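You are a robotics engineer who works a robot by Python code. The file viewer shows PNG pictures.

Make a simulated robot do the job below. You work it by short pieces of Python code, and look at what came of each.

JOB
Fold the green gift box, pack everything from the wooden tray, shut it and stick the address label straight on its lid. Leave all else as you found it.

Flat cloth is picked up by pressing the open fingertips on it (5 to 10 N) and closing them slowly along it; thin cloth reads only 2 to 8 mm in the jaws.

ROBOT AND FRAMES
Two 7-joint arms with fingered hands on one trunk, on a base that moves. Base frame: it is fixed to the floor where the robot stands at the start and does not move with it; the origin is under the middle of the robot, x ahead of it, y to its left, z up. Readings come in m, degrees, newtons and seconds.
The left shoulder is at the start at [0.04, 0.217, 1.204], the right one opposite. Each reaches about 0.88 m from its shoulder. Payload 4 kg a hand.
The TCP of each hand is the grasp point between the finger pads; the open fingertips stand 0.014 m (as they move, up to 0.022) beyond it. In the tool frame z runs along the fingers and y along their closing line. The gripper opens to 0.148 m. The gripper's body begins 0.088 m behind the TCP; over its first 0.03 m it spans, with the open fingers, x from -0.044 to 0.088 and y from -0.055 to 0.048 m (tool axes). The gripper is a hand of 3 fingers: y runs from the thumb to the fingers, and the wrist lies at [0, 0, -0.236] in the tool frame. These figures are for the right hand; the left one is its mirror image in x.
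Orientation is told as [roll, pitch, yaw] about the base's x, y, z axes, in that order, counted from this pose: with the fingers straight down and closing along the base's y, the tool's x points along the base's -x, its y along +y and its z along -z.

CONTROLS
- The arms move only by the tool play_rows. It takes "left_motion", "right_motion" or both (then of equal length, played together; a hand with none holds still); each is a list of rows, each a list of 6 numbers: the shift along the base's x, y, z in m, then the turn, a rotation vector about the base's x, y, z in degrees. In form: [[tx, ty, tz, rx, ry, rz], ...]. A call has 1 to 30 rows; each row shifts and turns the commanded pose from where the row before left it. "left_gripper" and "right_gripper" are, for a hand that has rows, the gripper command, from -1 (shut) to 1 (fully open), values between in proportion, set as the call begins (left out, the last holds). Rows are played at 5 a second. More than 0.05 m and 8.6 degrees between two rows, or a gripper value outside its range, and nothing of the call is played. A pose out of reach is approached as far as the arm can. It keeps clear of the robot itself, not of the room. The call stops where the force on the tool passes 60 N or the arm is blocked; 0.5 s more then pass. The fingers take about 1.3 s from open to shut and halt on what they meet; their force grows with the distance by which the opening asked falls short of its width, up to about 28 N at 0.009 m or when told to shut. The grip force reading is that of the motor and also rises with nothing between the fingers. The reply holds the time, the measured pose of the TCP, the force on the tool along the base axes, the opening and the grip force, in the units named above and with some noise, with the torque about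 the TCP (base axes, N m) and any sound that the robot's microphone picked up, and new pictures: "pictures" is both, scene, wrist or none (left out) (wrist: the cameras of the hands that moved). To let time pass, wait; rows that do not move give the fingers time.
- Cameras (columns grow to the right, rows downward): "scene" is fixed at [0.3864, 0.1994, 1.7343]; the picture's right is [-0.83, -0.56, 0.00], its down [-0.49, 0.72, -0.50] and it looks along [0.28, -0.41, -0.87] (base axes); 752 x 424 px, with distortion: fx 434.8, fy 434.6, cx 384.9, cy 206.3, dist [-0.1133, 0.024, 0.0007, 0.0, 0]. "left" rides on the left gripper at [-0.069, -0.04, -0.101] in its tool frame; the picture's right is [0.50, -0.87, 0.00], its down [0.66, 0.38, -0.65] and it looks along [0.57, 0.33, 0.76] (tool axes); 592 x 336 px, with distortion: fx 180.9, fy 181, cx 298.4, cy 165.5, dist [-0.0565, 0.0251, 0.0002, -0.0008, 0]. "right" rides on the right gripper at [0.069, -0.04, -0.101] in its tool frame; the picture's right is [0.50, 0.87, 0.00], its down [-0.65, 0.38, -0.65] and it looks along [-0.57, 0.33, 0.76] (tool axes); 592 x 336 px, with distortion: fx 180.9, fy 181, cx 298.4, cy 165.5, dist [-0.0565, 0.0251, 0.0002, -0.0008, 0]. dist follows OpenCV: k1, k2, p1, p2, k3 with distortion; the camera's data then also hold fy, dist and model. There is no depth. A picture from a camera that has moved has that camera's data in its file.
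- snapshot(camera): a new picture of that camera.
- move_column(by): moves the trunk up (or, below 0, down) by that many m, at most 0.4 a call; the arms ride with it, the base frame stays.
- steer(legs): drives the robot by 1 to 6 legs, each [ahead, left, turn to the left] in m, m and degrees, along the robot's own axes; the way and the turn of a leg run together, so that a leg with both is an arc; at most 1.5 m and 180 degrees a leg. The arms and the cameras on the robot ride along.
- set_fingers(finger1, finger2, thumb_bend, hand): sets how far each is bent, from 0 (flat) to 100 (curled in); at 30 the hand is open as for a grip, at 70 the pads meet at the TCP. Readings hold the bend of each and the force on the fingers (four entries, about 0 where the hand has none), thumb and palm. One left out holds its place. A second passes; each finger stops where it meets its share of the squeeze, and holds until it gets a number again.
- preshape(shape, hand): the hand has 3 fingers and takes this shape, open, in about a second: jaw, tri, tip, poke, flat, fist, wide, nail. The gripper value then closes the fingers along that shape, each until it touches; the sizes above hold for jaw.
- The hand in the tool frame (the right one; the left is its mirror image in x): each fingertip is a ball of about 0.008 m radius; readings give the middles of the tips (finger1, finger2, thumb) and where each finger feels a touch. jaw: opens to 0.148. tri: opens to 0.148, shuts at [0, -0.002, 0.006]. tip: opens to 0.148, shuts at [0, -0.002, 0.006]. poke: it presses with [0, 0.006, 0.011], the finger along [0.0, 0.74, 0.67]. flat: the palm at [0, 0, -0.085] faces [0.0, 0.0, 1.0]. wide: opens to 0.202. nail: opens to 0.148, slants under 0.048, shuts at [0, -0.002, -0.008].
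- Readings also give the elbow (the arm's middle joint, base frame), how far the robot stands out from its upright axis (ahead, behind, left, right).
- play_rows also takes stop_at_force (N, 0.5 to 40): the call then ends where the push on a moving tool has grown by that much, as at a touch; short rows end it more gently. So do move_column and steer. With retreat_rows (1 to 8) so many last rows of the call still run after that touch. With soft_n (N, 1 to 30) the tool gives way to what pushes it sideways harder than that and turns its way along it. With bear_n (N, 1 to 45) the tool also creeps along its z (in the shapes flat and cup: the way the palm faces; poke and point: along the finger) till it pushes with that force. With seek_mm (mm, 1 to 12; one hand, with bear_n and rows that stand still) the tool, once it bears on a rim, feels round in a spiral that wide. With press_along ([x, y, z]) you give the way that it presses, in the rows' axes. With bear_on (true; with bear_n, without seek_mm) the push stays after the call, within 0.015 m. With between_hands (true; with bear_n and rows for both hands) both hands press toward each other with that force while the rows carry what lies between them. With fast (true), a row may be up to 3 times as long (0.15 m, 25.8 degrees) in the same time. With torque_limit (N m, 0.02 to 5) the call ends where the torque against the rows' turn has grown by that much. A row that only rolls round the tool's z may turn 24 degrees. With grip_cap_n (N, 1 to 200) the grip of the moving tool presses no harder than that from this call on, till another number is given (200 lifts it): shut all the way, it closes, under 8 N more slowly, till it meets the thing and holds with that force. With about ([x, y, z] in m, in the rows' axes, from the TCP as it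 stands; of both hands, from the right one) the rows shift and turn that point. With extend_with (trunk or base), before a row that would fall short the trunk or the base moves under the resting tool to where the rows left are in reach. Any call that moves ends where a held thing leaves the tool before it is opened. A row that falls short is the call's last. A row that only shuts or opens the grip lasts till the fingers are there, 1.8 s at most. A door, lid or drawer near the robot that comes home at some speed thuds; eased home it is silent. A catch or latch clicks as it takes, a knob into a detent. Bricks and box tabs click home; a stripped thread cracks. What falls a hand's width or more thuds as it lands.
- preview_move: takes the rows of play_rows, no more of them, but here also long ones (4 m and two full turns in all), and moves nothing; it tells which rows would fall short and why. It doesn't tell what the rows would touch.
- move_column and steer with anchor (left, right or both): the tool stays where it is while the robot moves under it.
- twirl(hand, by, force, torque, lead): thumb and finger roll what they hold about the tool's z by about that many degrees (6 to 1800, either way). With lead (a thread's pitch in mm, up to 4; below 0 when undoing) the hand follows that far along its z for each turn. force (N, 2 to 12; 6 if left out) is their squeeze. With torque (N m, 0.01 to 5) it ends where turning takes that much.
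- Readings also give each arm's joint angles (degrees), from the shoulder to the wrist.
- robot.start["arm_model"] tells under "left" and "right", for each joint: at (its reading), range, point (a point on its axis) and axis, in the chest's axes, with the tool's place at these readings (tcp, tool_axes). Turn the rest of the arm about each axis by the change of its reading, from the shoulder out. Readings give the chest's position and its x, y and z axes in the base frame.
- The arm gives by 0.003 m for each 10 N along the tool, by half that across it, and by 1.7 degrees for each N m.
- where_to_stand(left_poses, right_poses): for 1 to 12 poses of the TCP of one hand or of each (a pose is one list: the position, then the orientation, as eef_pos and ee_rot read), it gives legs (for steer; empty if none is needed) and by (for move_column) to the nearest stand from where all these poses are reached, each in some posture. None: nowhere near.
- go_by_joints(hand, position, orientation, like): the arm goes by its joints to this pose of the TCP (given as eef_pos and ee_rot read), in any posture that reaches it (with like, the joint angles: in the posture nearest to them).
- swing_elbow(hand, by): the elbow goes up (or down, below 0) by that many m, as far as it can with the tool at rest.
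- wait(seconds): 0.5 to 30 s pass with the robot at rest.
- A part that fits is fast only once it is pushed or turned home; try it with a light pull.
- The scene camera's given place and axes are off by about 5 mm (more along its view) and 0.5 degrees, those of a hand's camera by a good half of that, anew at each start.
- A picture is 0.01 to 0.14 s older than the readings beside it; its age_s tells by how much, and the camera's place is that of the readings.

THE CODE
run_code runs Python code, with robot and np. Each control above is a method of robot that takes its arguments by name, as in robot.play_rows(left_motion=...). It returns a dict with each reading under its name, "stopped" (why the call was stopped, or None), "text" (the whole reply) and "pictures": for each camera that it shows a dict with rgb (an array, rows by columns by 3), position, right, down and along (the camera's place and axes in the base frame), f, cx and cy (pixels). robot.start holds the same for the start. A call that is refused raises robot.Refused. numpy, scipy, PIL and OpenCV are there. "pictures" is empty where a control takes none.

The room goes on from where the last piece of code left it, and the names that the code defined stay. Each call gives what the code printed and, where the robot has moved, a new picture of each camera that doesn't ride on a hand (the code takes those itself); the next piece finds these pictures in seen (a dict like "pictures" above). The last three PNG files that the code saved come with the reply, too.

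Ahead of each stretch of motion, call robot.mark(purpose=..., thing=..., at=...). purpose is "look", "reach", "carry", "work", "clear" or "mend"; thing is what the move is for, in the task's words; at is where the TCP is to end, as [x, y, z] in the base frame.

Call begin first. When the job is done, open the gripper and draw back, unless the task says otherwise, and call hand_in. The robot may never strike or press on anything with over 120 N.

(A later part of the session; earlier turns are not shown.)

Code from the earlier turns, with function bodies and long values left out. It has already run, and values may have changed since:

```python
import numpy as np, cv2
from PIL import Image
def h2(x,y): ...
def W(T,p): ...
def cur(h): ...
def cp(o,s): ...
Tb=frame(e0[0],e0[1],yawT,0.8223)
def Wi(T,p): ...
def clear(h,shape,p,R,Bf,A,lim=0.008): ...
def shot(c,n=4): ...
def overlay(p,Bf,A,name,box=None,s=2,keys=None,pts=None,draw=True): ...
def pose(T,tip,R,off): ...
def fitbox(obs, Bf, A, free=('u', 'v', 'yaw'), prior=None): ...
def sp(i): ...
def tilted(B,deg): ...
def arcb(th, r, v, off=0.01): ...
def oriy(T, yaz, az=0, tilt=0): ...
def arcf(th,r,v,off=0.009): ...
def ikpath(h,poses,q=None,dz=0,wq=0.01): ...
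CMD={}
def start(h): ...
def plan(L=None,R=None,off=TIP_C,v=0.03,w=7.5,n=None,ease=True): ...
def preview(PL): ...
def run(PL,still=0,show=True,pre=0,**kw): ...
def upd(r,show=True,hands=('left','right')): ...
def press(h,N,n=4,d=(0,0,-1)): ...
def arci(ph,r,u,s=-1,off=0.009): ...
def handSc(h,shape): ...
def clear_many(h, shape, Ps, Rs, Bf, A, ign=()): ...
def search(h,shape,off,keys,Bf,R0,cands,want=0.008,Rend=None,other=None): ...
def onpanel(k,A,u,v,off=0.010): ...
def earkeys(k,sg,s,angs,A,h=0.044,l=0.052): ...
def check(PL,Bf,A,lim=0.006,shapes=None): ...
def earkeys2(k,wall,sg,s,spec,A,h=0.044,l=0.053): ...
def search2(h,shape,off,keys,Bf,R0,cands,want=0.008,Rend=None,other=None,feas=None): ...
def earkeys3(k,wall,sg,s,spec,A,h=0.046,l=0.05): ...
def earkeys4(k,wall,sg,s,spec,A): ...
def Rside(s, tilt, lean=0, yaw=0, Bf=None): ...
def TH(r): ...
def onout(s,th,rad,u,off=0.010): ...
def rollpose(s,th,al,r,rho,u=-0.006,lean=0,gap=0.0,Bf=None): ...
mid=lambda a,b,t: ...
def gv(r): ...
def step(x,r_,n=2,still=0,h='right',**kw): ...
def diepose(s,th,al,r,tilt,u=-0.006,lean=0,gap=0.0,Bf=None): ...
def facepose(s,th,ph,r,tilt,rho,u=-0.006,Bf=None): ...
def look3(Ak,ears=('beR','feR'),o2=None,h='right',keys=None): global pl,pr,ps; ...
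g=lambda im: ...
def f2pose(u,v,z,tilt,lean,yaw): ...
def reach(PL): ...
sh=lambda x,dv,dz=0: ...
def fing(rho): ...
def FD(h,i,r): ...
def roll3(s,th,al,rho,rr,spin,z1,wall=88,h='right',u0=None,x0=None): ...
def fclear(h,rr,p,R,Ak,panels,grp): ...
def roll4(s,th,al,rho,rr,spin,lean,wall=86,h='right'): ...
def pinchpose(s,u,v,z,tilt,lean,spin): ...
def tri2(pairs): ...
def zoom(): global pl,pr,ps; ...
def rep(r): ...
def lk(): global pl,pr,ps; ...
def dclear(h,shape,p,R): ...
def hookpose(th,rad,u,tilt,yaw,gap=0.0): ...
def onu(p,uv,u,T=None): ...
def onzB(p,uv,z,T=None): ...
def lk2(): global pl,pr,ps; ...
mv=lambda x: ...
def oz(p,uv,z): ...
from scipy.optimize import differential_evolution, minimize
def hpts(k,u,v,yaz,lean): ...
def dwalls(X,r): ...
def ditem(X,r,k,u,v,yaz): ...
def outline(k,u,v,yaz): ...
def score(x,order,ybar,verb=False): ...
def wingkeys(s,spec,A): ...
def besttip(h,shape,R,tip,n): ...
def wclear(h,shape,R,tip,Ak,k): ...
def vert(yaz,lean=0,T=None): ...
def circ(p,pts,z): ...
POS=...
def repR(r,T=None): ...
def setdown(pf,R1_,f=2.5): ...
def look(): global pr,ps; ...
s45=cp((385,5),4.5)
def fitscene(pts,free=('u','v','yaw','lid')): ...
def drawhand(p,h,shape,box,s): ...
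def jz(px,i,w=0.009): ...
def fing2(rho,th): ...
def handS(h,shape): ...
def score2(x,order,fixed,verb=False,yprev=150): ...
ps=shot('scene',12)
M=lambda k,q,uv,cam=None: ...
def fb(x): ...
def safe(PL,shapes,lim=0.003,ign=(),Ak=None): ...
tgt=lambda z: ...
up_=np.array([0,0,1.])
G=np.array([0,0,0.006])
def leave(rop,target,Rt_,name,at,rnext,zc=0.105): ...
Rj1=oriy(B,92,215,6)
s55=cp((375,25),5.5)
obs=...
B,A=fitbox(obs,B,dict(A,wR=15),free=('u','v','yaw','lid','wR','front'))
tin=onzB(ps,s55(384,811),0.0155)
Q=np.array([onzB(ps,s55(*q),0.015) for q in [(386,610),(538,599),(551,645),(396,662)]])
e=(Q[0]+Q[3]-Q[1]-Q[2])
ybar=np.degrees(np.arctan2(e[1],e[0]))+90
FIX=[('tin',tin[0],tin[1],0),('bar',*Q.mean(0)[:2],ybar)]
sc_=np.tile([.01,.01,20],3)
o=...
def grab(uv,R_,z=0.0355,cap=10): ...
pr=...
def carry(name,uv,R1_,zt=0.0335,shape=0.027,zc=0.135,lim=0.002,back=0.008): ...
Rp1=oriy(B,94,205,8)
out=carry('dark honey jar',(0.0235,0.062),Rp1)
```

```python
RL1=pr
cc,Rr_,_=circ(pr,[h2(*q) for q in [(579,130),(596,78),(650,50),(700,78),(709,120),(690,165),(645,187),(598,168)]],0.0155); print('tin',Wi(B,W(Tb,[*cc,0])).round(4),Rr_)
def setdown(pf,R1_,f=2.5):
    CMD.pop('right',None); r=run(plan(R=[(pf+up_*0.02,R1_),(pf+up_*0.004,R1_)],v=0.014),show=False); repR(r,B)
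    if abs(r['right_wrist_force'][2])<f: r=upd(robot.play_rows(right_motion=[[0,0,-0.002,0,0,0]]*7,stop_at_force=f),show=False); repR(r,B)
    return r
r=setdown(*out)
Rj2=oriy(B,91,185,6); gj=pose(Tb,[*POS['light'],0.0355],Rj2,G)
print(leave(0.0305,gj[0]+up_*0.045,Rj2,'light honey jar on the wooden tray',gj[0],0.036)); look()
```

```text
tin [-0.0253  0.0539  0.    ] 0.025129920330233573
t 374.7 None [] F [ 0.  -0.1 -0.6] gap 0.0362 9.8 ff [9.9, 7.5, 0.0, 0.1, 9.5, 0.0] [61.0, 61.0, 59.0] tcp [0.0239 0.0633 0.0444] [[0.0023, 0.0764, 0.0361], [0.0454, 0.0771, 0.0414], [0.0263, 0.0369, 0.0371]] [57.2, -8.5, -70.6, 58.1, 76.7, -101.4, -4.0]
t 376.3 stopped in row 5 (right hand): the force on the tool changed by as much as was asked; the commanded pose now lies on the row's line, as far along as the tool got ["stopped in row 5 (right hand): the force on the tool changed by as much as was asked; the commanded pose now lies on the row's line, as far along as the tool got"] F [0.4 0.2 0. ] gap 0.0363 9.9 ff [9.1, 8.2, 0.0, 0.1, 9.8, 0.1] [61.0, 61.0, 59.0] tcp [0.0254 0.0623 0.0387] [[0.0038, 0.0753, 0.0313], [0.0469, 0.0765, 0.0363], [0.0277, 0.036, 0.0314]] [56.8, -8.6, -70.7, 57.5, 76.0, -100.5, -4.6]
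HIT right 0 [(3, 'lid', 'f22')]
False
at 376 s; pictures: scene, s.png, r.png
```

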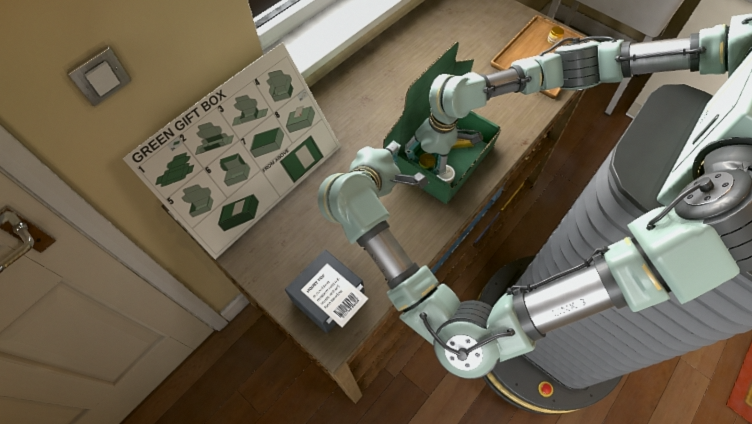

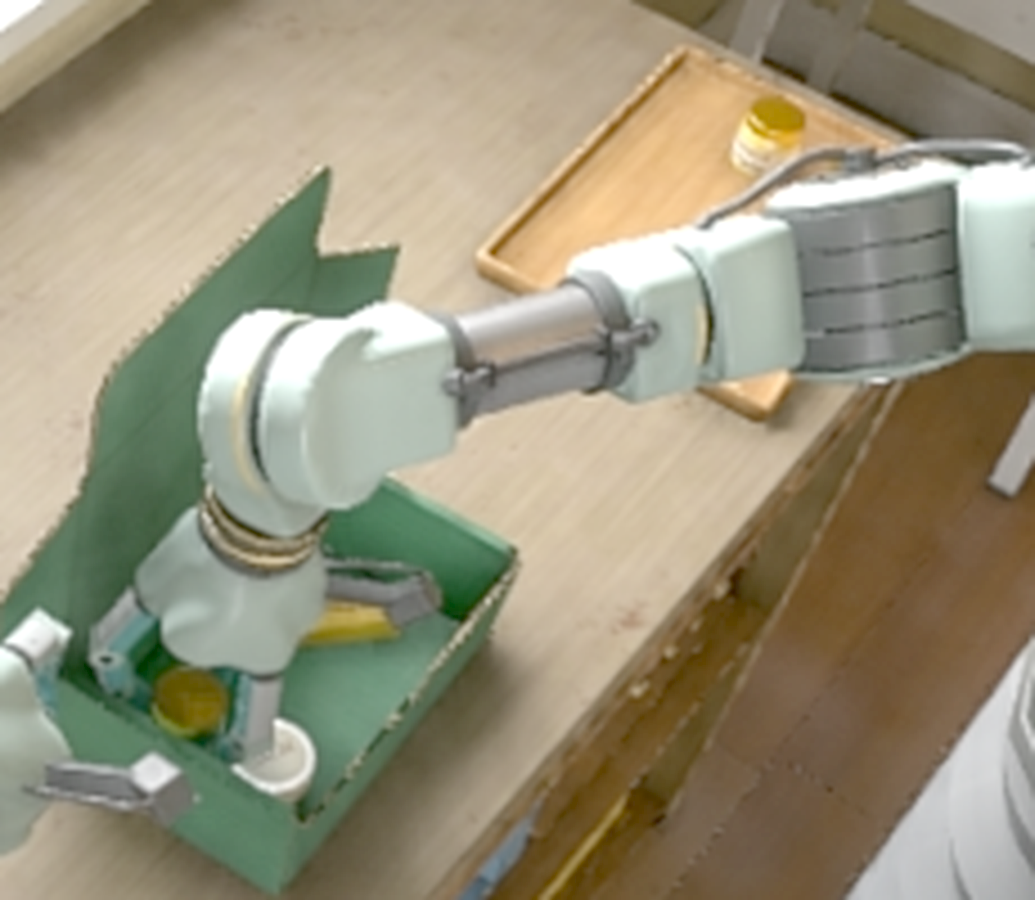

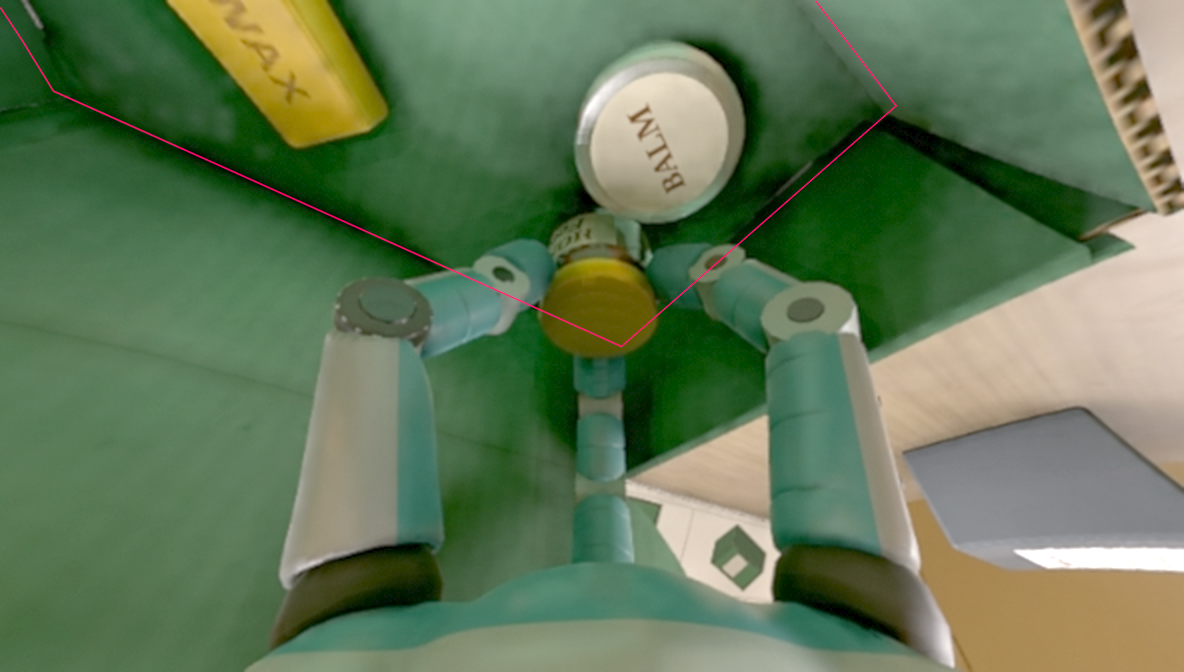

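```python
import inspect
def leave(rop,target,Rt_,name,at,rnext,zc=0.105,back=0.012):
    CMD.pop('right',None); p0,R0=cur('right'); z0=Wi(Tb,p0)[2]; b0=Wi(B,p0)
    P1=plan(R=[(p0+up_*0.03,R0),(W(B,[b0[0]-back,b0[1],0.092]),R0)],v=0.022)
    CMD['right']=P1['right'][-1]
    K=[(W(B,[min(b0[0]-0.03,-0.03),min(b0[1]-0.03,b0[1]*0.5-0.055),zc]),mid(R0,Rt_,0.2)),(W(B,[-0.05,-0.16,zc+0.004]),mid(R0,Rt_,0.45)),(W(B,[-0.035,-0.27,zc+0.004]),mid(R0,Rt_,0.75)),(target,Rt_)]
    P2=plan(R=K,v=0.04,w=8); CMD.pop('right')
    if not(safe(P1,{'left':0.008,'right':rop},0.0005) and safe({'right':P1['right'][-1:]+P2['right']},{'left':0.008,'right':max(rop,rnext)},0.004)): return False
    robot.mark(purpose='clear',thing='green gift box',at=list(map(float,P1['right'][-1][0])))
    r=run(P1,show=False,pre=3,right_gripper=float(gv(rop))); repR(r,B)
    if r['stopped']: return False
    robot.mark(purpose='reach',thing=name,at=list(map(float,at)))
    r=run(plan(R=K,v=0.04,w=8),show=False,right_gripper=float(gv(rnext))); repR(r); return True
Rj2=oriy(B,91,185,6); gj=pose(Tb,[*POS['light'],0.0355],Rj2,G)
ok=leave(0.0305, gj[0]+up_*0.045, Rj2, 'light honey jar on the wooden tray', gj[0], 0.036); print(ok)
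if ok: look()
```

```text
t 378.8 None [] F [-0.1  0.7  0.2] gap 0.0457 0.1 ff [0.0, 0.0, 0.1, 0.1, 0.0, 0.1] [58.0, 58.0, 58.0] tcp [0.0124 0.0622 0.0931] [[-0.0136, 0.0767, 0.0845], [0.038, 0.0787, 0.0916], [0.0145, 0.0324, 0.0853]] [59.7, -6.1, -69.7, 68.5, 84.1, -111.8, 6.2]
t 383.8 None [] F [ 0.3 -0.3  0.4] gap 0.0561 0.2 ff [0.0, 0.0, 0.0, 0.0, 0.1, 0.0] [55.0, 55.0, 55.0] tcp [ 0.1555 -0.5055  0.0885] [[0.1232, -0.4897, 0.0789], [0.1859, -0.4848, 0.0862], [0.1589, -0.5412, 0.0826]] [47.8, 55.4, -42.4, 61.7, 96.5, -99.0, -66.5]
True
at 384 s; pictures: scene, s.png, r.png
```

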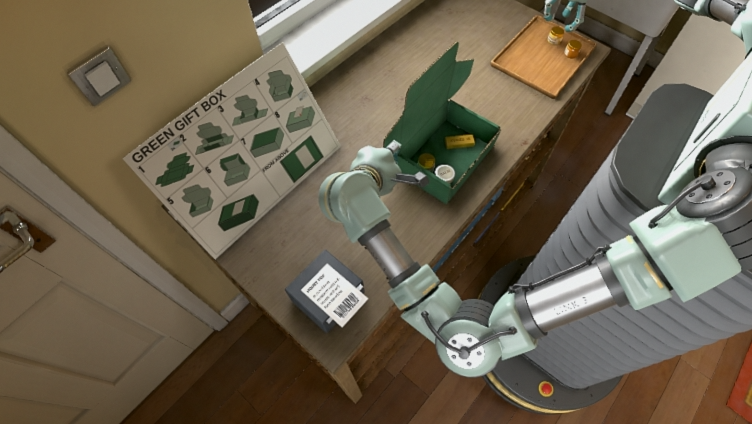

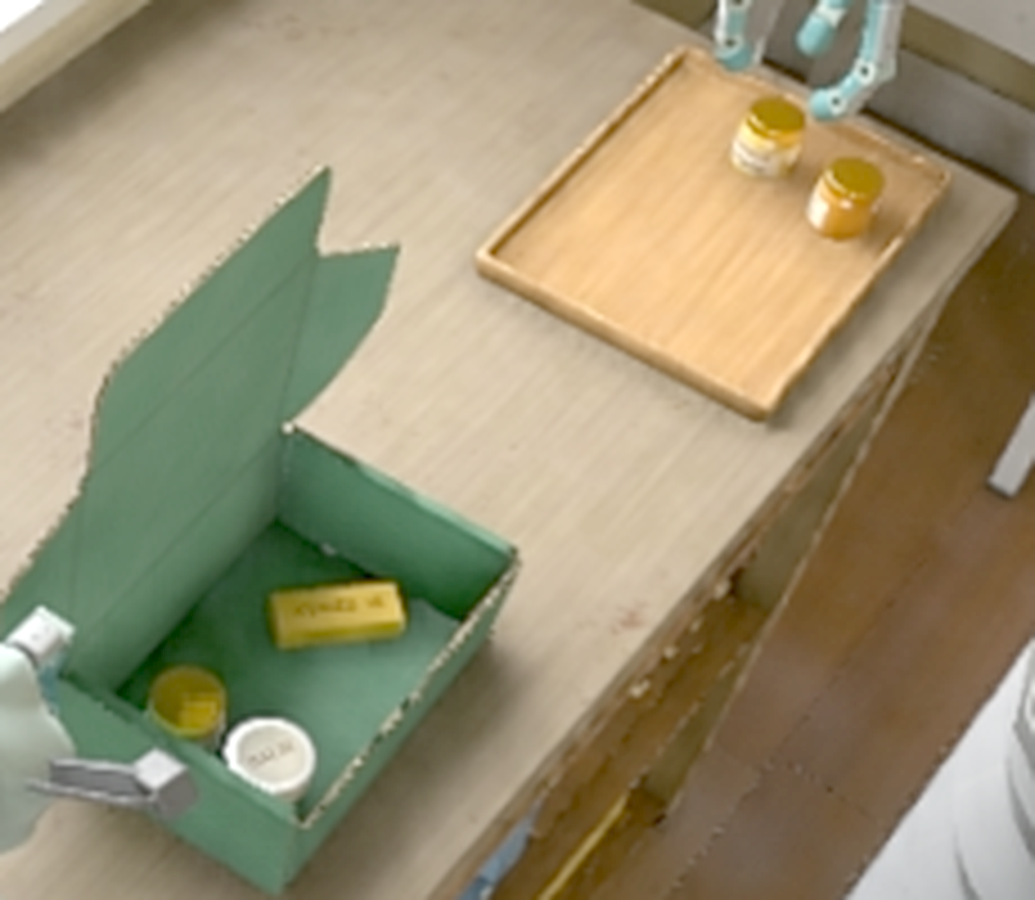

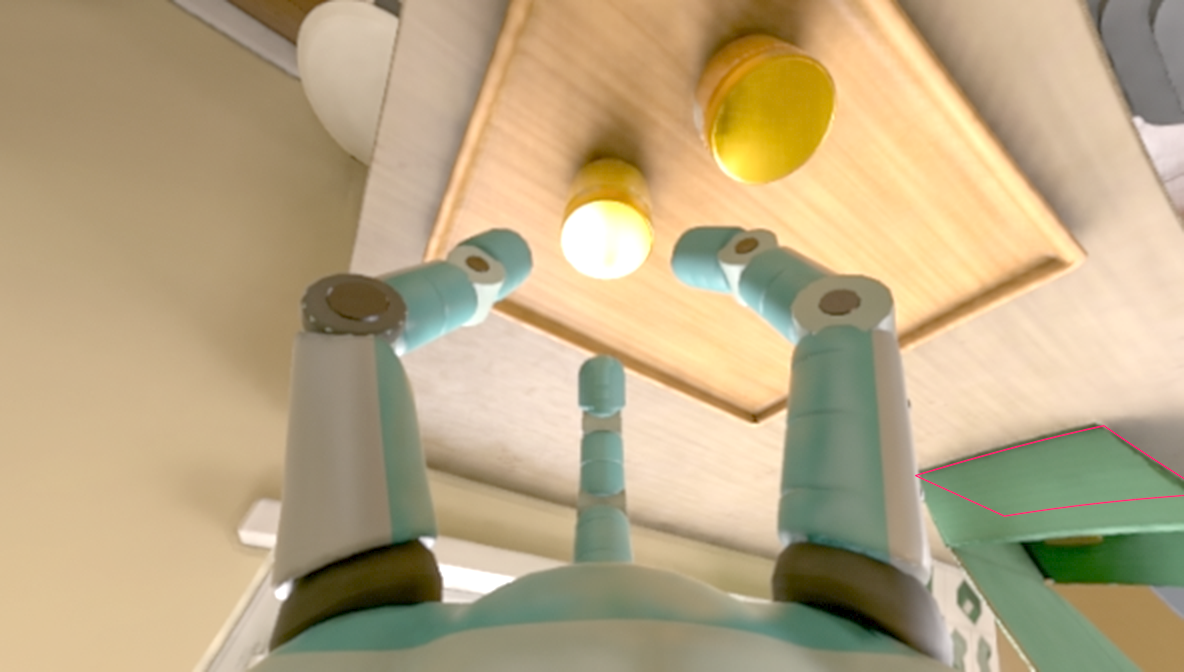

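```python
print(circ(pr,[h2(*x) for x in [(561,238),(652,238),(606,200),(606,278),(575,210),(640,212),(575,267),(638,267)]],0.042))
print(circ(pr,[h2(*x) for x in [(710,135),(833,100),(790,54),(760,183),(735,78),(805,160),(722,168),(825,70)]],0.042))
print(POS)
```

```text
(array([ 0.15550042, -0.50523313]), np.float64(0.020183055656039534), np.float64(0.00016835249300820412))
(array([ 0.08297849, -0.48580592]), np.float64(0.02045632089236201), np.float64(0.00022769145219891793))
{'tin': (0.1239, -0.4098), 'orange': (0.0841, -0.4887), 'light': (0.1554, -0.5083), 'dark': (0.2255, -0.4115), 'bar': (0.2114, -0.3384)}
at 384 s; pictures: none, as the robot has not moved
```

```python
POS['light']=(0.1555,-0.5060); POS['orange']=(0.0835,-0.4870)
ok=grab(POS['light'],Rj2); print(ok)
if ok: look()
```

```text
t 386.2 None [] F [ 1.2 -0.3  0.9] gap 0.0557 0.1 ff [0.9, 0.1, 0.0, 0.0, 0.0, 0.0] [55.0, 55.0, 55.0] tcp [ 0.1542 -0.5072  0.0422] [[0.1236, -0.4909, 0.033], [0.1847, -0.4867, 0.0402], [0.1574, -0.5429, 0.0361]] [44.9, 52.0, -41.8, 55.3, 92.4, -91.8, -72.7]
t 387.7 None [] F [-0.2  0.3  0.4] gap 0.0354 7.1 ff [6.3, 5.3, 0.0, 0.0, 6.8, 0.0] [59.0, 61.0, 61.0] tcp [ 0.1539 -0.5074  0.0421] [[0.1299, -0.4951, 0.034], [0.1749, -0.4929, 0.0381], [0.1561, -0.5316, 0.0358]] [44.9, 52.1, -41.8, 55.3, 92.3, -91.8, -72.7]
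True
at 388 s; pictures: scene, s.png, r.png
```

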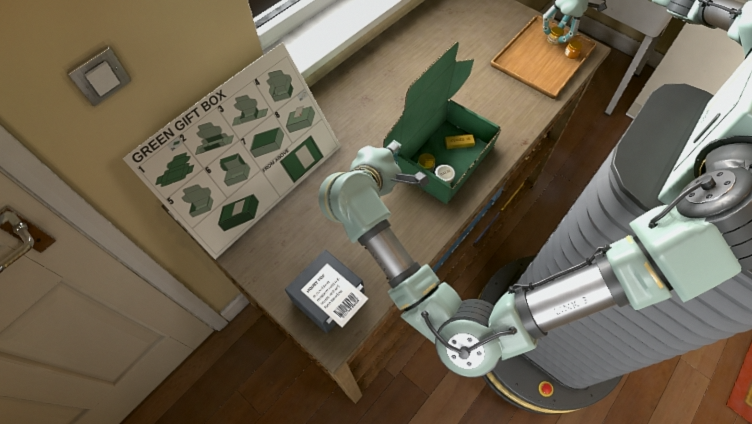

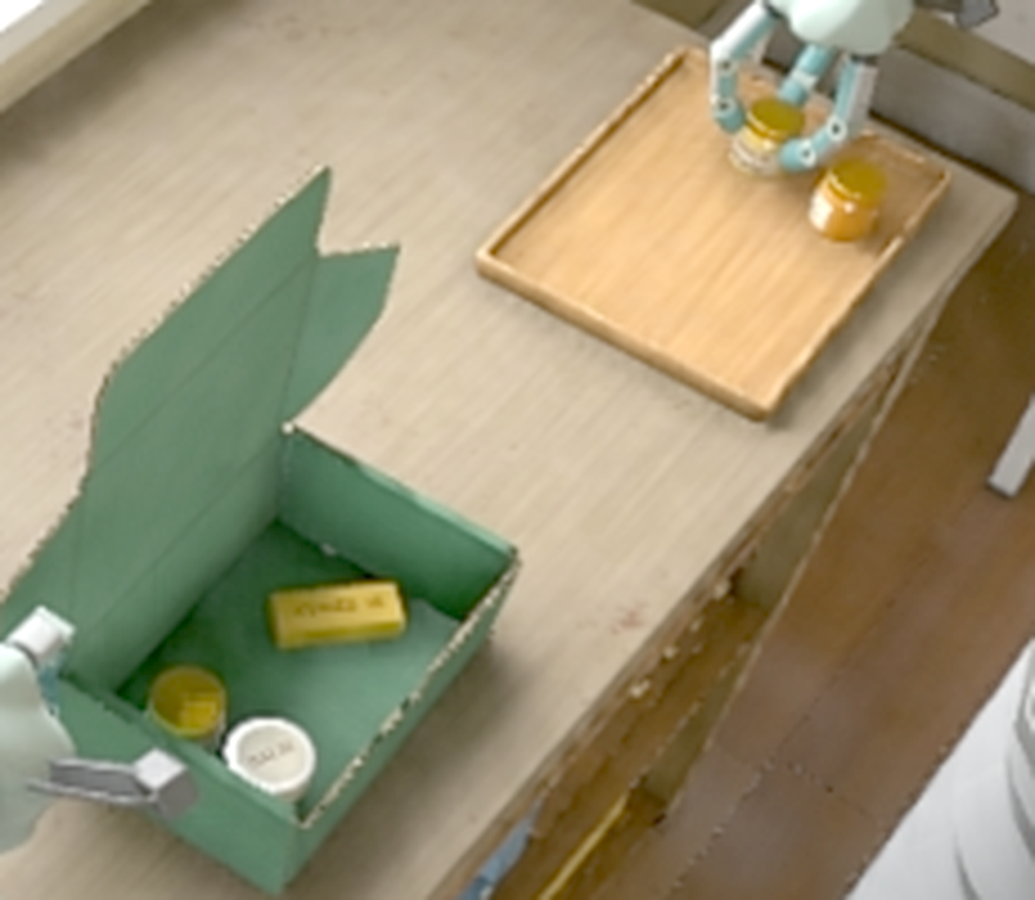

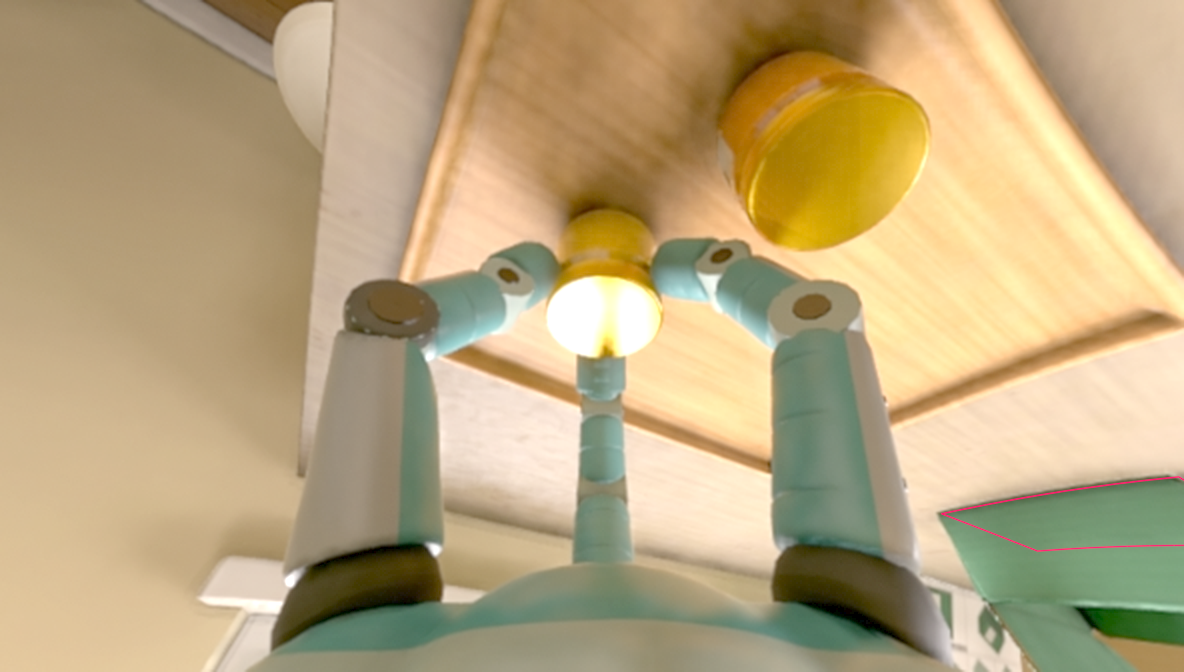

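```python
print('dark',onzB(ps,s45(188,700),0.042), 'tin',onzB(ps,s45(270,755),0.016),'bar',[onzB(ps,s45(*q),0.015).round(3) for q in [(270,592),(398,580),(407,620),(277,635)]])
print(circ(pr,[h2(*x) for x in [(748,195),(929,140),(870,90),(803,250),(790,118),(885,212),(762,235),(915,105)]],0.042))
R1j=oriy(B,91,185,6)
out=carry('light honey jar',(0.016,0.010),R1j)
if out: look()
```

```text
dark [0.02340467 0.06470923 0.042     ] tin [-0.02458365  0.0510872   0.016     ] bar [array([ 0.039, -0.044,  0.015]), array([-0.016, -0.098,  0.015]), array([-0.035, -0.076,  0.015]), array([ 0.018, -0.021,  0.015])]
(array([ 0.08068672, -0.48421878]), np.float64(0.020720665662584858), np.float64(0.00038683039996224595))
at place [(6, 'tuck', 'wrist')]
t 393.2 None [] F [-0.3  0.5 -1. ] gap 0.0361 10.3 ff [9.0, 9.2, 0.0, 0.1, 8.4, 0.0] [60.0, 61.0, 61.0] tcp [0.0134 0.0115 0.0769] [[-0.0086, 0.0262, 0.0688], [0.0344, 0.0247, 0.074], [0.0143, -0.0127, 0.0708]] [59.6, -0.2, -71.9, 72.2, 86.9, -112.9, 9.0]
at 393 s; pictures: scene, s.png, r.png
```

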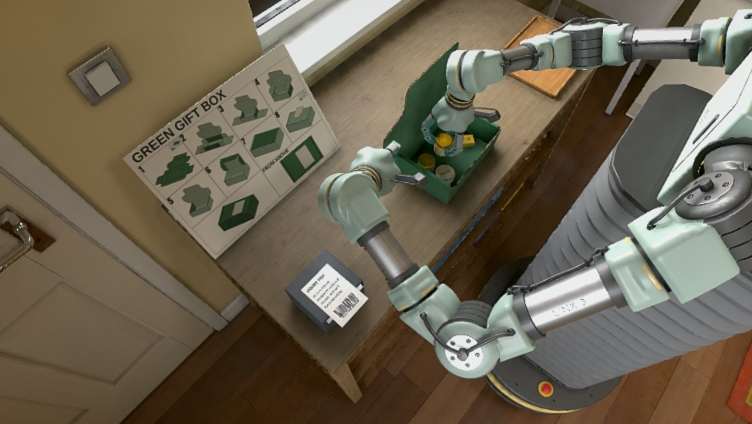

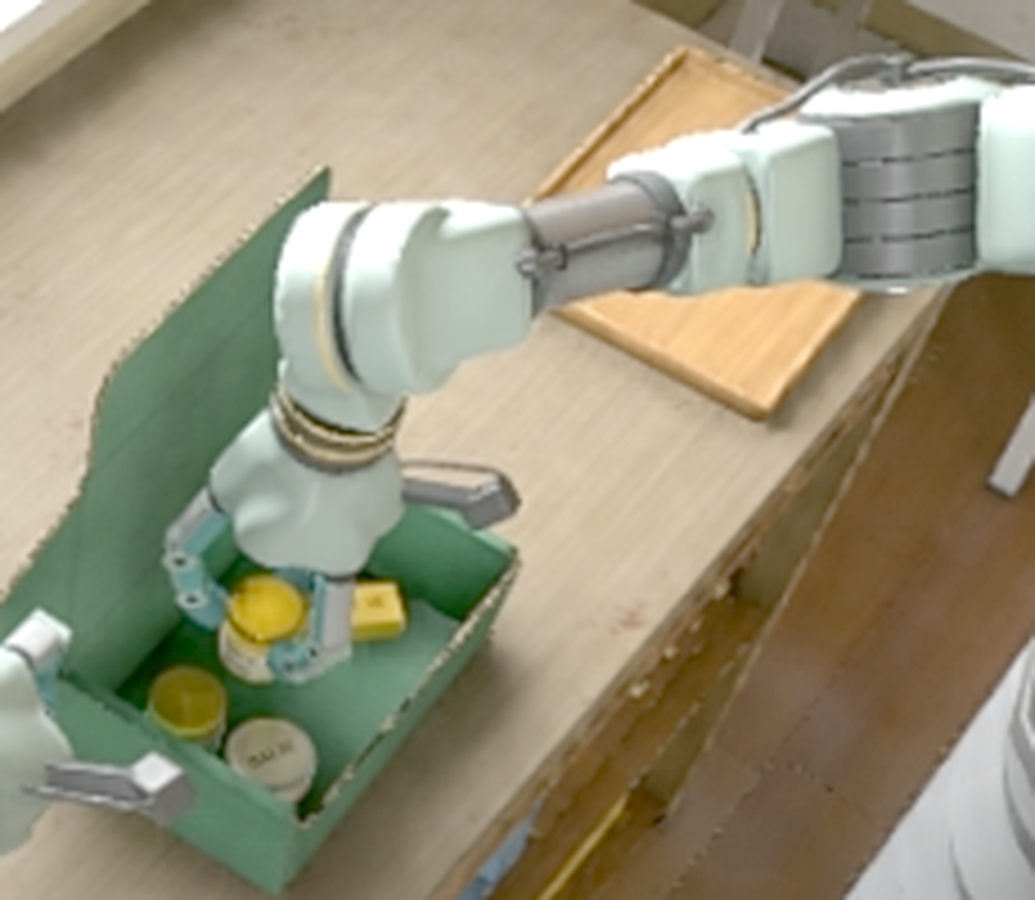

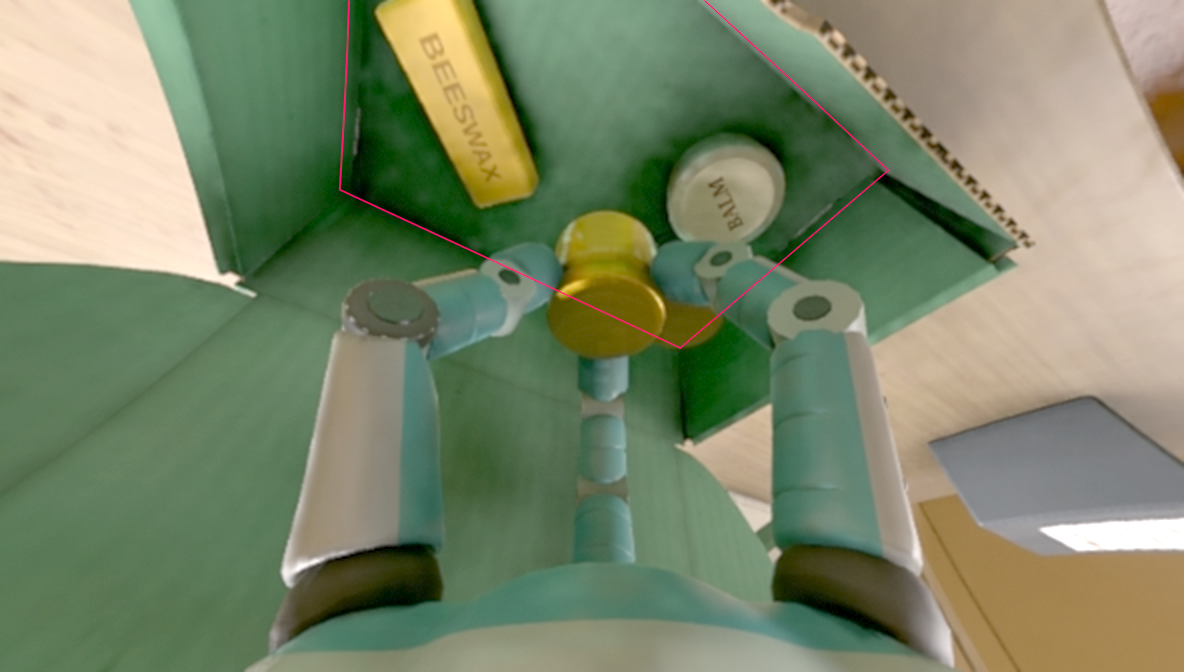

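```python
r=setdown(*out)
res=[]
for uv in [(-0.028,-0.021),(-0.030,-0.012),(-0.026,-0.018),(-0.032,-0.008)]:
  for yaz in [50,58,65,75,90]:
    for az in [0,330,30]:
      for tl in [0,4,8]:
        R_=oriy(B,yaz,az,tl); pf=pose(B,[*uv,0.031],R_,G)[0]
        c=clear('right',0.031,pf,R_,B,A,0.03); c2=clear('right',0.031,pf+up_*0.04,R_,B,A,0.03)
        res.append((min(c[0][0],c2[0][0]),uv,yaz,az,tl,c[0],c2[0]))
res.sort(key=lambda x:-x[0])
for x in res[:15]: print(x)
```

```text
t 394.4 None [] F [ 0.4  0.4 -1.1] gap 0.0358 10.0 ff [9.7, 8.3, 0.0, 0.1, 9.1, 0.0] [60.0, 61.0, 61.0] tcp [0.0143 0.0083 0.0444] [[-0.0086, 0.0223, 0.0369], [0.0352, 0.0217, 0.0414], [0.0153, -0.016, 0.0389]] [57.0, -0.8, -72.2, 68.1, 82.1, -107.9, 3.6]
t 396.1 stopped in row 6 (right hand): the force on the tool changed by as much as was asked; the commanded pose now lies on the row's line, as far along as the tool got ["stopped in row 6 (right hand): the force on the tool changed by as much as was asked; the commanded pose now lies on the row's line, as far along as the tool got"] F [0.2 0.7 0.4] gap 0.0358 9.7 ff [10.0, 8.6, 0.1, 0.0, 9.2, 0.0] [60.0, 61.0, 61.0] tcp [0.0142 0.0076 0.0381] [[-0.0088, 0.0216, 0.0307], [0.0355, 0.0218, 0.0345], [0.015, -0.0167, 0.0326]] [56.5, -0.8, -72.3, 67.4, 81.3, -106.9, 2.7]
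(12, (-0.03, -0.012), 58, 30, 4, (12, 'front', 'th2'), (19, 'tuck', 'wrist'))
(11, (-0.026, -0.018), 58, 0, 0, (11, 'front', 'th2'), (25, 'front', 'f13'))
(11, (-0.026, -0.018), 58, 330, 0, (11, 'front', 'th2'), (25, 'front', 'f13'))
(11, (-0.026, -0.018), 58, 30, 0, (11, 'front', 'th2'), (25, 'front', 'f13'))
(10, (-0.028, -0.021), 58, 330, 4, (10, 'tuck', 'wrist'), (17, 'tuck', 'wrist'))
(10, (-0.028, -0.021), 58, 30, 4, (10, 'tuck', 'wrist'), (17, 'tuck', 'wrist'))
(10, (-0.028, -0.021), 65, 330, 4, (10, 'tuck', 'wrist'), (17, 'tuck', 'wrist'))
(10, (-0.028, -0.021), 65, 30, 4, (10, 'front', 'f12'), (17, 'tuck', 'wrist'))
(10, (-0.03, -0.012), 58, 330, 4, (10, 'front', 'th2'), (19, 'tuck', 'wrist'))
(10, (-0.032, -0.008), 58, 0, 4, (10, 'front', 'th2'), (19, 'tuck', 'wrist'))
(10, (-0.032, -0.008), 58, 30, 4, (10, 'front', 'th2'), (21, 'front', 'f13'))
(9, (-0.028, -0.021), 58, 0, 0, (9, 'front', 'th2'), (24, 'front', 'f13'))
(9, (-0.028, -0.021), 58, 330, 0, (9, 'front', 'th2'), (24, 'front', 'f13'))
(9, (-0.028, -0.021), 58, 30, 0, (9, 'front', 'th2'), (24, 'front', 'f13'))
(9, (-0.03, -0.012), 58, 0, 4, (9, 'tuck', 'wrist'), (17, 'tuck', 'wrist'))
at 396 s; pictures: scene
```

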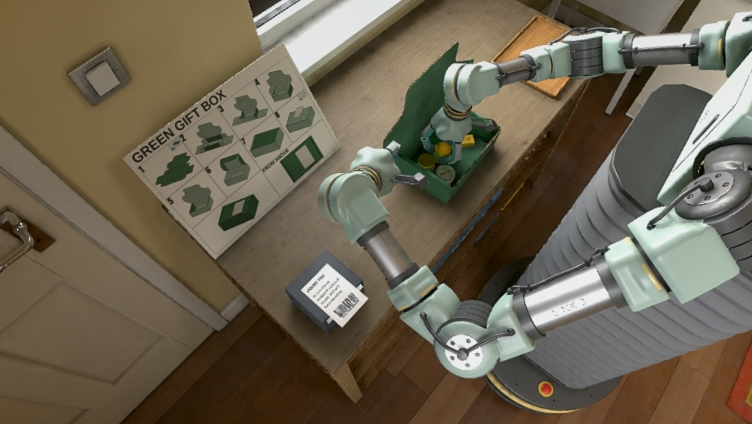

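```python
POS['orange']=(0.0812,-0.4855)
Rj3=oriy(B,58,0,2); gj=pose(Tb,[*POS['orange'],0.0355],Rj3,G)
print(robot.start['arm_model']['right']['joints'] if 'joints' in robot.start['arm_model']['right'] else robot.start['arm_model']['right'])
```

```text
{'at': [-17.99, 123.19, 3.28, 122.66, -89.4, 70.18, 104.23], 'range': [[-66.0, 170.0], [-23.0, 147.0], [-147.0, 147.0], [2.0, 144.0], [-164.0, 164.0], [-164.0, 164.0], [-172.0, 172.0]], 'point': [[0.0352, -0.1442, 0.0012], [0.0352, -0.2144, 0.0014], [0.0535, -0.306, 0.0586], [0.1252, -0.5188, 0.1845], [0.2094, -0.497, 0.1491], [0.3458, -0.4069, 0.0546], [0.3462, -0.407, -0.0004]], 'axis': [[0.0, -1.0, 0.0018], [-0.9523, 0.0006, 0.3051], [0.167, -0.836, 0.5228], [0.2005, 0.5479, 0.8122], [0.7226, 0.4771, -0.5002], [-0.2096, 0.8385, -0.5029], [0.0068, -0.0016, -1.0]], 'slides': [False, False, False, False, False, False, False], 'tcp': [0.3474, -0.4073, -0.1811], 'tool_axes': [[-1.0, -0.0002, -0.0068], [-0.0002, 1.0, -0.0016], [0.0068, -0.0016, -1.0]]}
at 396 s; pictures: none, as the robot has not moved
```

```python
ok=leave(0.0305, gj[0]+up_*0.045, Rj3, 'orange honey jar on the wooden tray', gj[0], 0.036, back=0.008); print(ok)
if ok: look()
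```

```text
t 398.6 None [] F [ 1.3 -0.2  1. ] gap 0.0449 0.1 ff [0.0, 0.0, 0.0, 0.1, 0.1, 0.0] [58.0, 58.0, 58.0] tcp [0.0063 0.0089 0.0926] [[-0.0201, 0.0234, 0.0842], [0.0322, 0.0245, 0.0895], [0.0073, -0.0207, 0.0868]] [60.7, 1.1, -72.2, 76.1, 90.3, -116.0, 12.6]
t 403.3 None [] F [ 0.1 -0.9 -0.5] gap 0.0556 0.2 ff [0.0, 0.0, 0.1, 0.1, 0.0, 0.0] [55.0, 55.0, 55.0] tcp [ 0.0814 -0.4858  0.0852] [[0.0628, -0.4552, 0.0797], [0.1173, -0.4849, 0.0784], [0.0636, -0.5168, 0.0804]] [45.1, 64.8, -52.4, 78.4, 105.3, -101.3, -20.7]
True
at 403 s; pictures: scene, s.png, r.png
```

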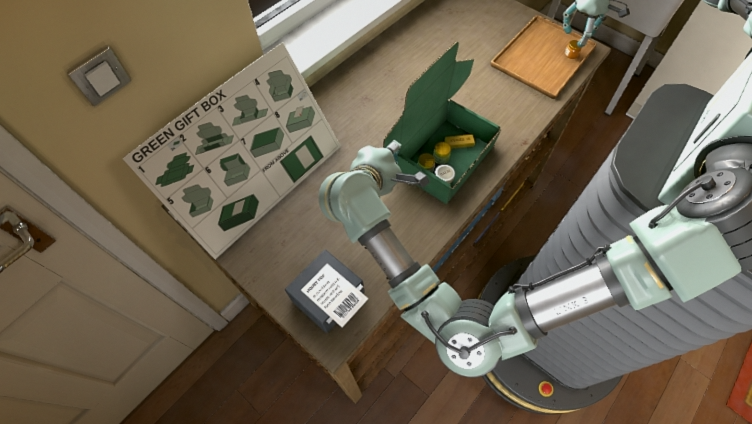

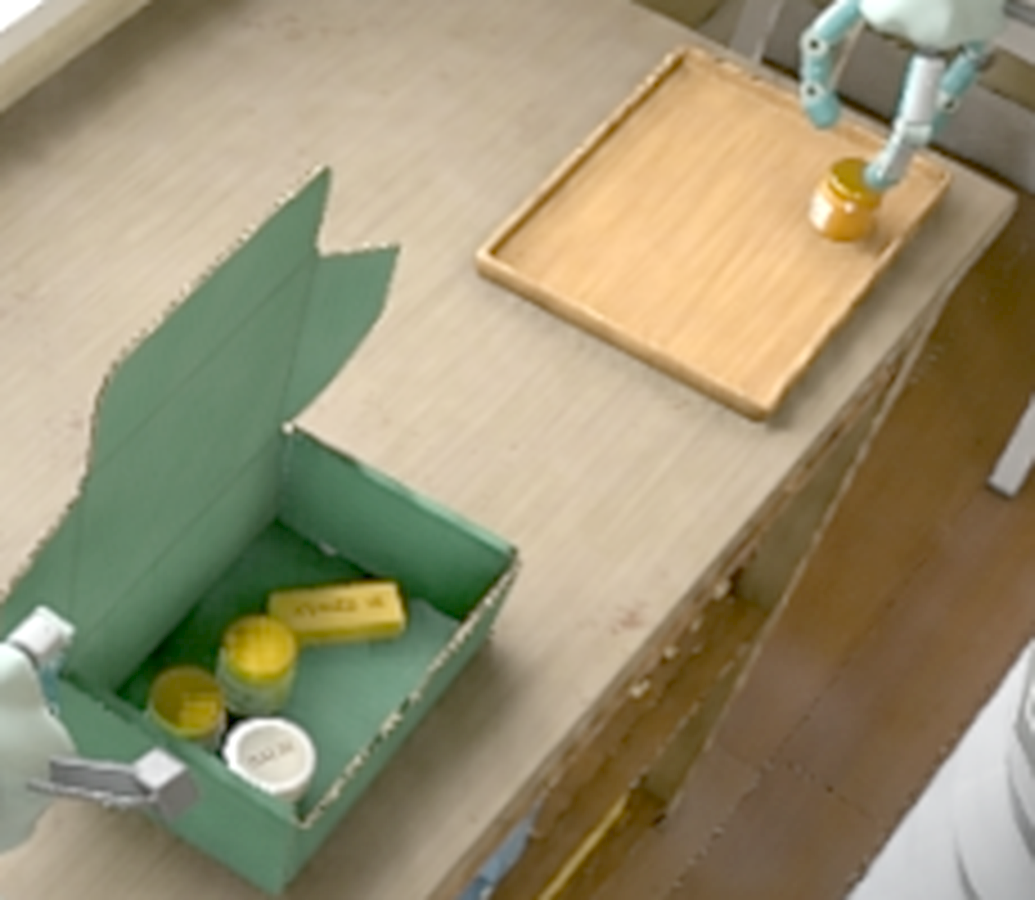

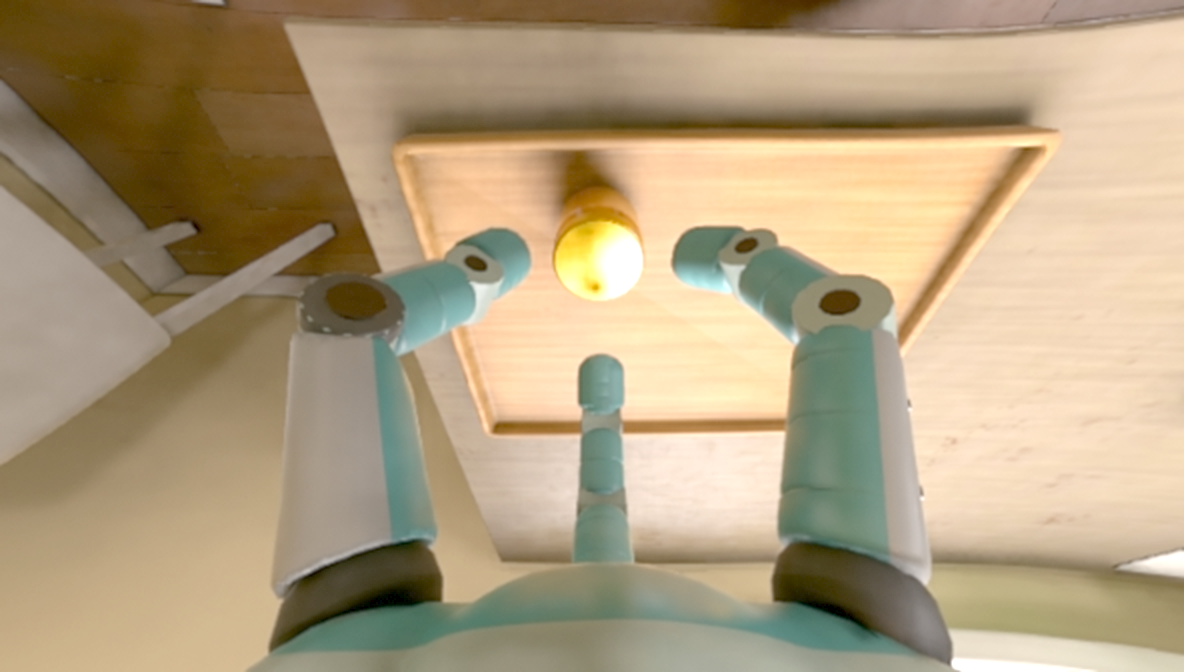

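```python
c=circ(pr,[h2(*x) for x in [(554,259),(643,259),(598,221),(598,301),(567,232),(630,232),(567,288),(630,288)]],0.042); print(c)
print('light jar in box',onzB(ps,s45(259,648),0.042))
uv=0.5*(c[0]+np.array(POS['orange'])); print(uv)
if np.linalg.norm(c[0]-POS['orange'])<0.005:
    ok=grab(uv,Rj3); print(ok)
    if ok:
        out=carry('orange honey jar',(-0.028,-0.021),Rj3,back=0.0)
        if out: look()
```

```text
(array([ 0.08456709, -0.48594475]), np.float64(0.02021900501247627), np.float64(0.0002002708370202303))
light jar in box [0.01238513 0.01182724 0.042     ]
[ 0.08288354 -0.48572237]
t 405.7 None [] F [-0.4  0.9  0.2] gap 0.0556 0.1 ff [0.1, 0.0, 0.0, 0.0, 0.0, 0.1] [55.0, 55.0, 55.0] tcp [ 0.083  -0.4844  0.0416] [[0.0645, -0.4538, 0.0362], [0.1189, -0.4836, 0.0344], [0.0652, -0.5154, 0.037]] [42.3, 61.0, -52.5, 72.9, 100.6, -96.5, -24.8]
t 407.1 None [] F [ 0.4  0.9 -0.5] gap 0.0364 7.0 ff [8.1, 7.7, 0.0, 0.0, 7.6, 0.1] [61.0, 61.0, 59.0] tcp [ 0.0832 -0.4846  0.0416] [[0.0697, -0.4636, 0.0358], [0.1072, -0.4852, 0.0339], [0.07, -0.5085, 0.0362]] [42.3, 61.0, -52.5, 72.9, 100.6, -96.4, -24.8]
True
at place []
t 412.4 None [] F [ 0.4  0.1 -1.9] gap 0.0357 10.0 ff [9.0, 10.1, 0.0, 0.1, 8.0, 0.0] [61.0, 60.0, 60.0] tcp [-0.0282 -0.0198  0.0789] [[-0.0392, 0.0026, 0.0727], [-0.0018, -0.0197, 0.0726], [-0.0427, -0.0422, 0.0742]] [62.3, 5.8, -77.4, 79.4, 100.7, -115.3, 47.5]
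at 412 s; pictures: scene, s.png, r.png
```

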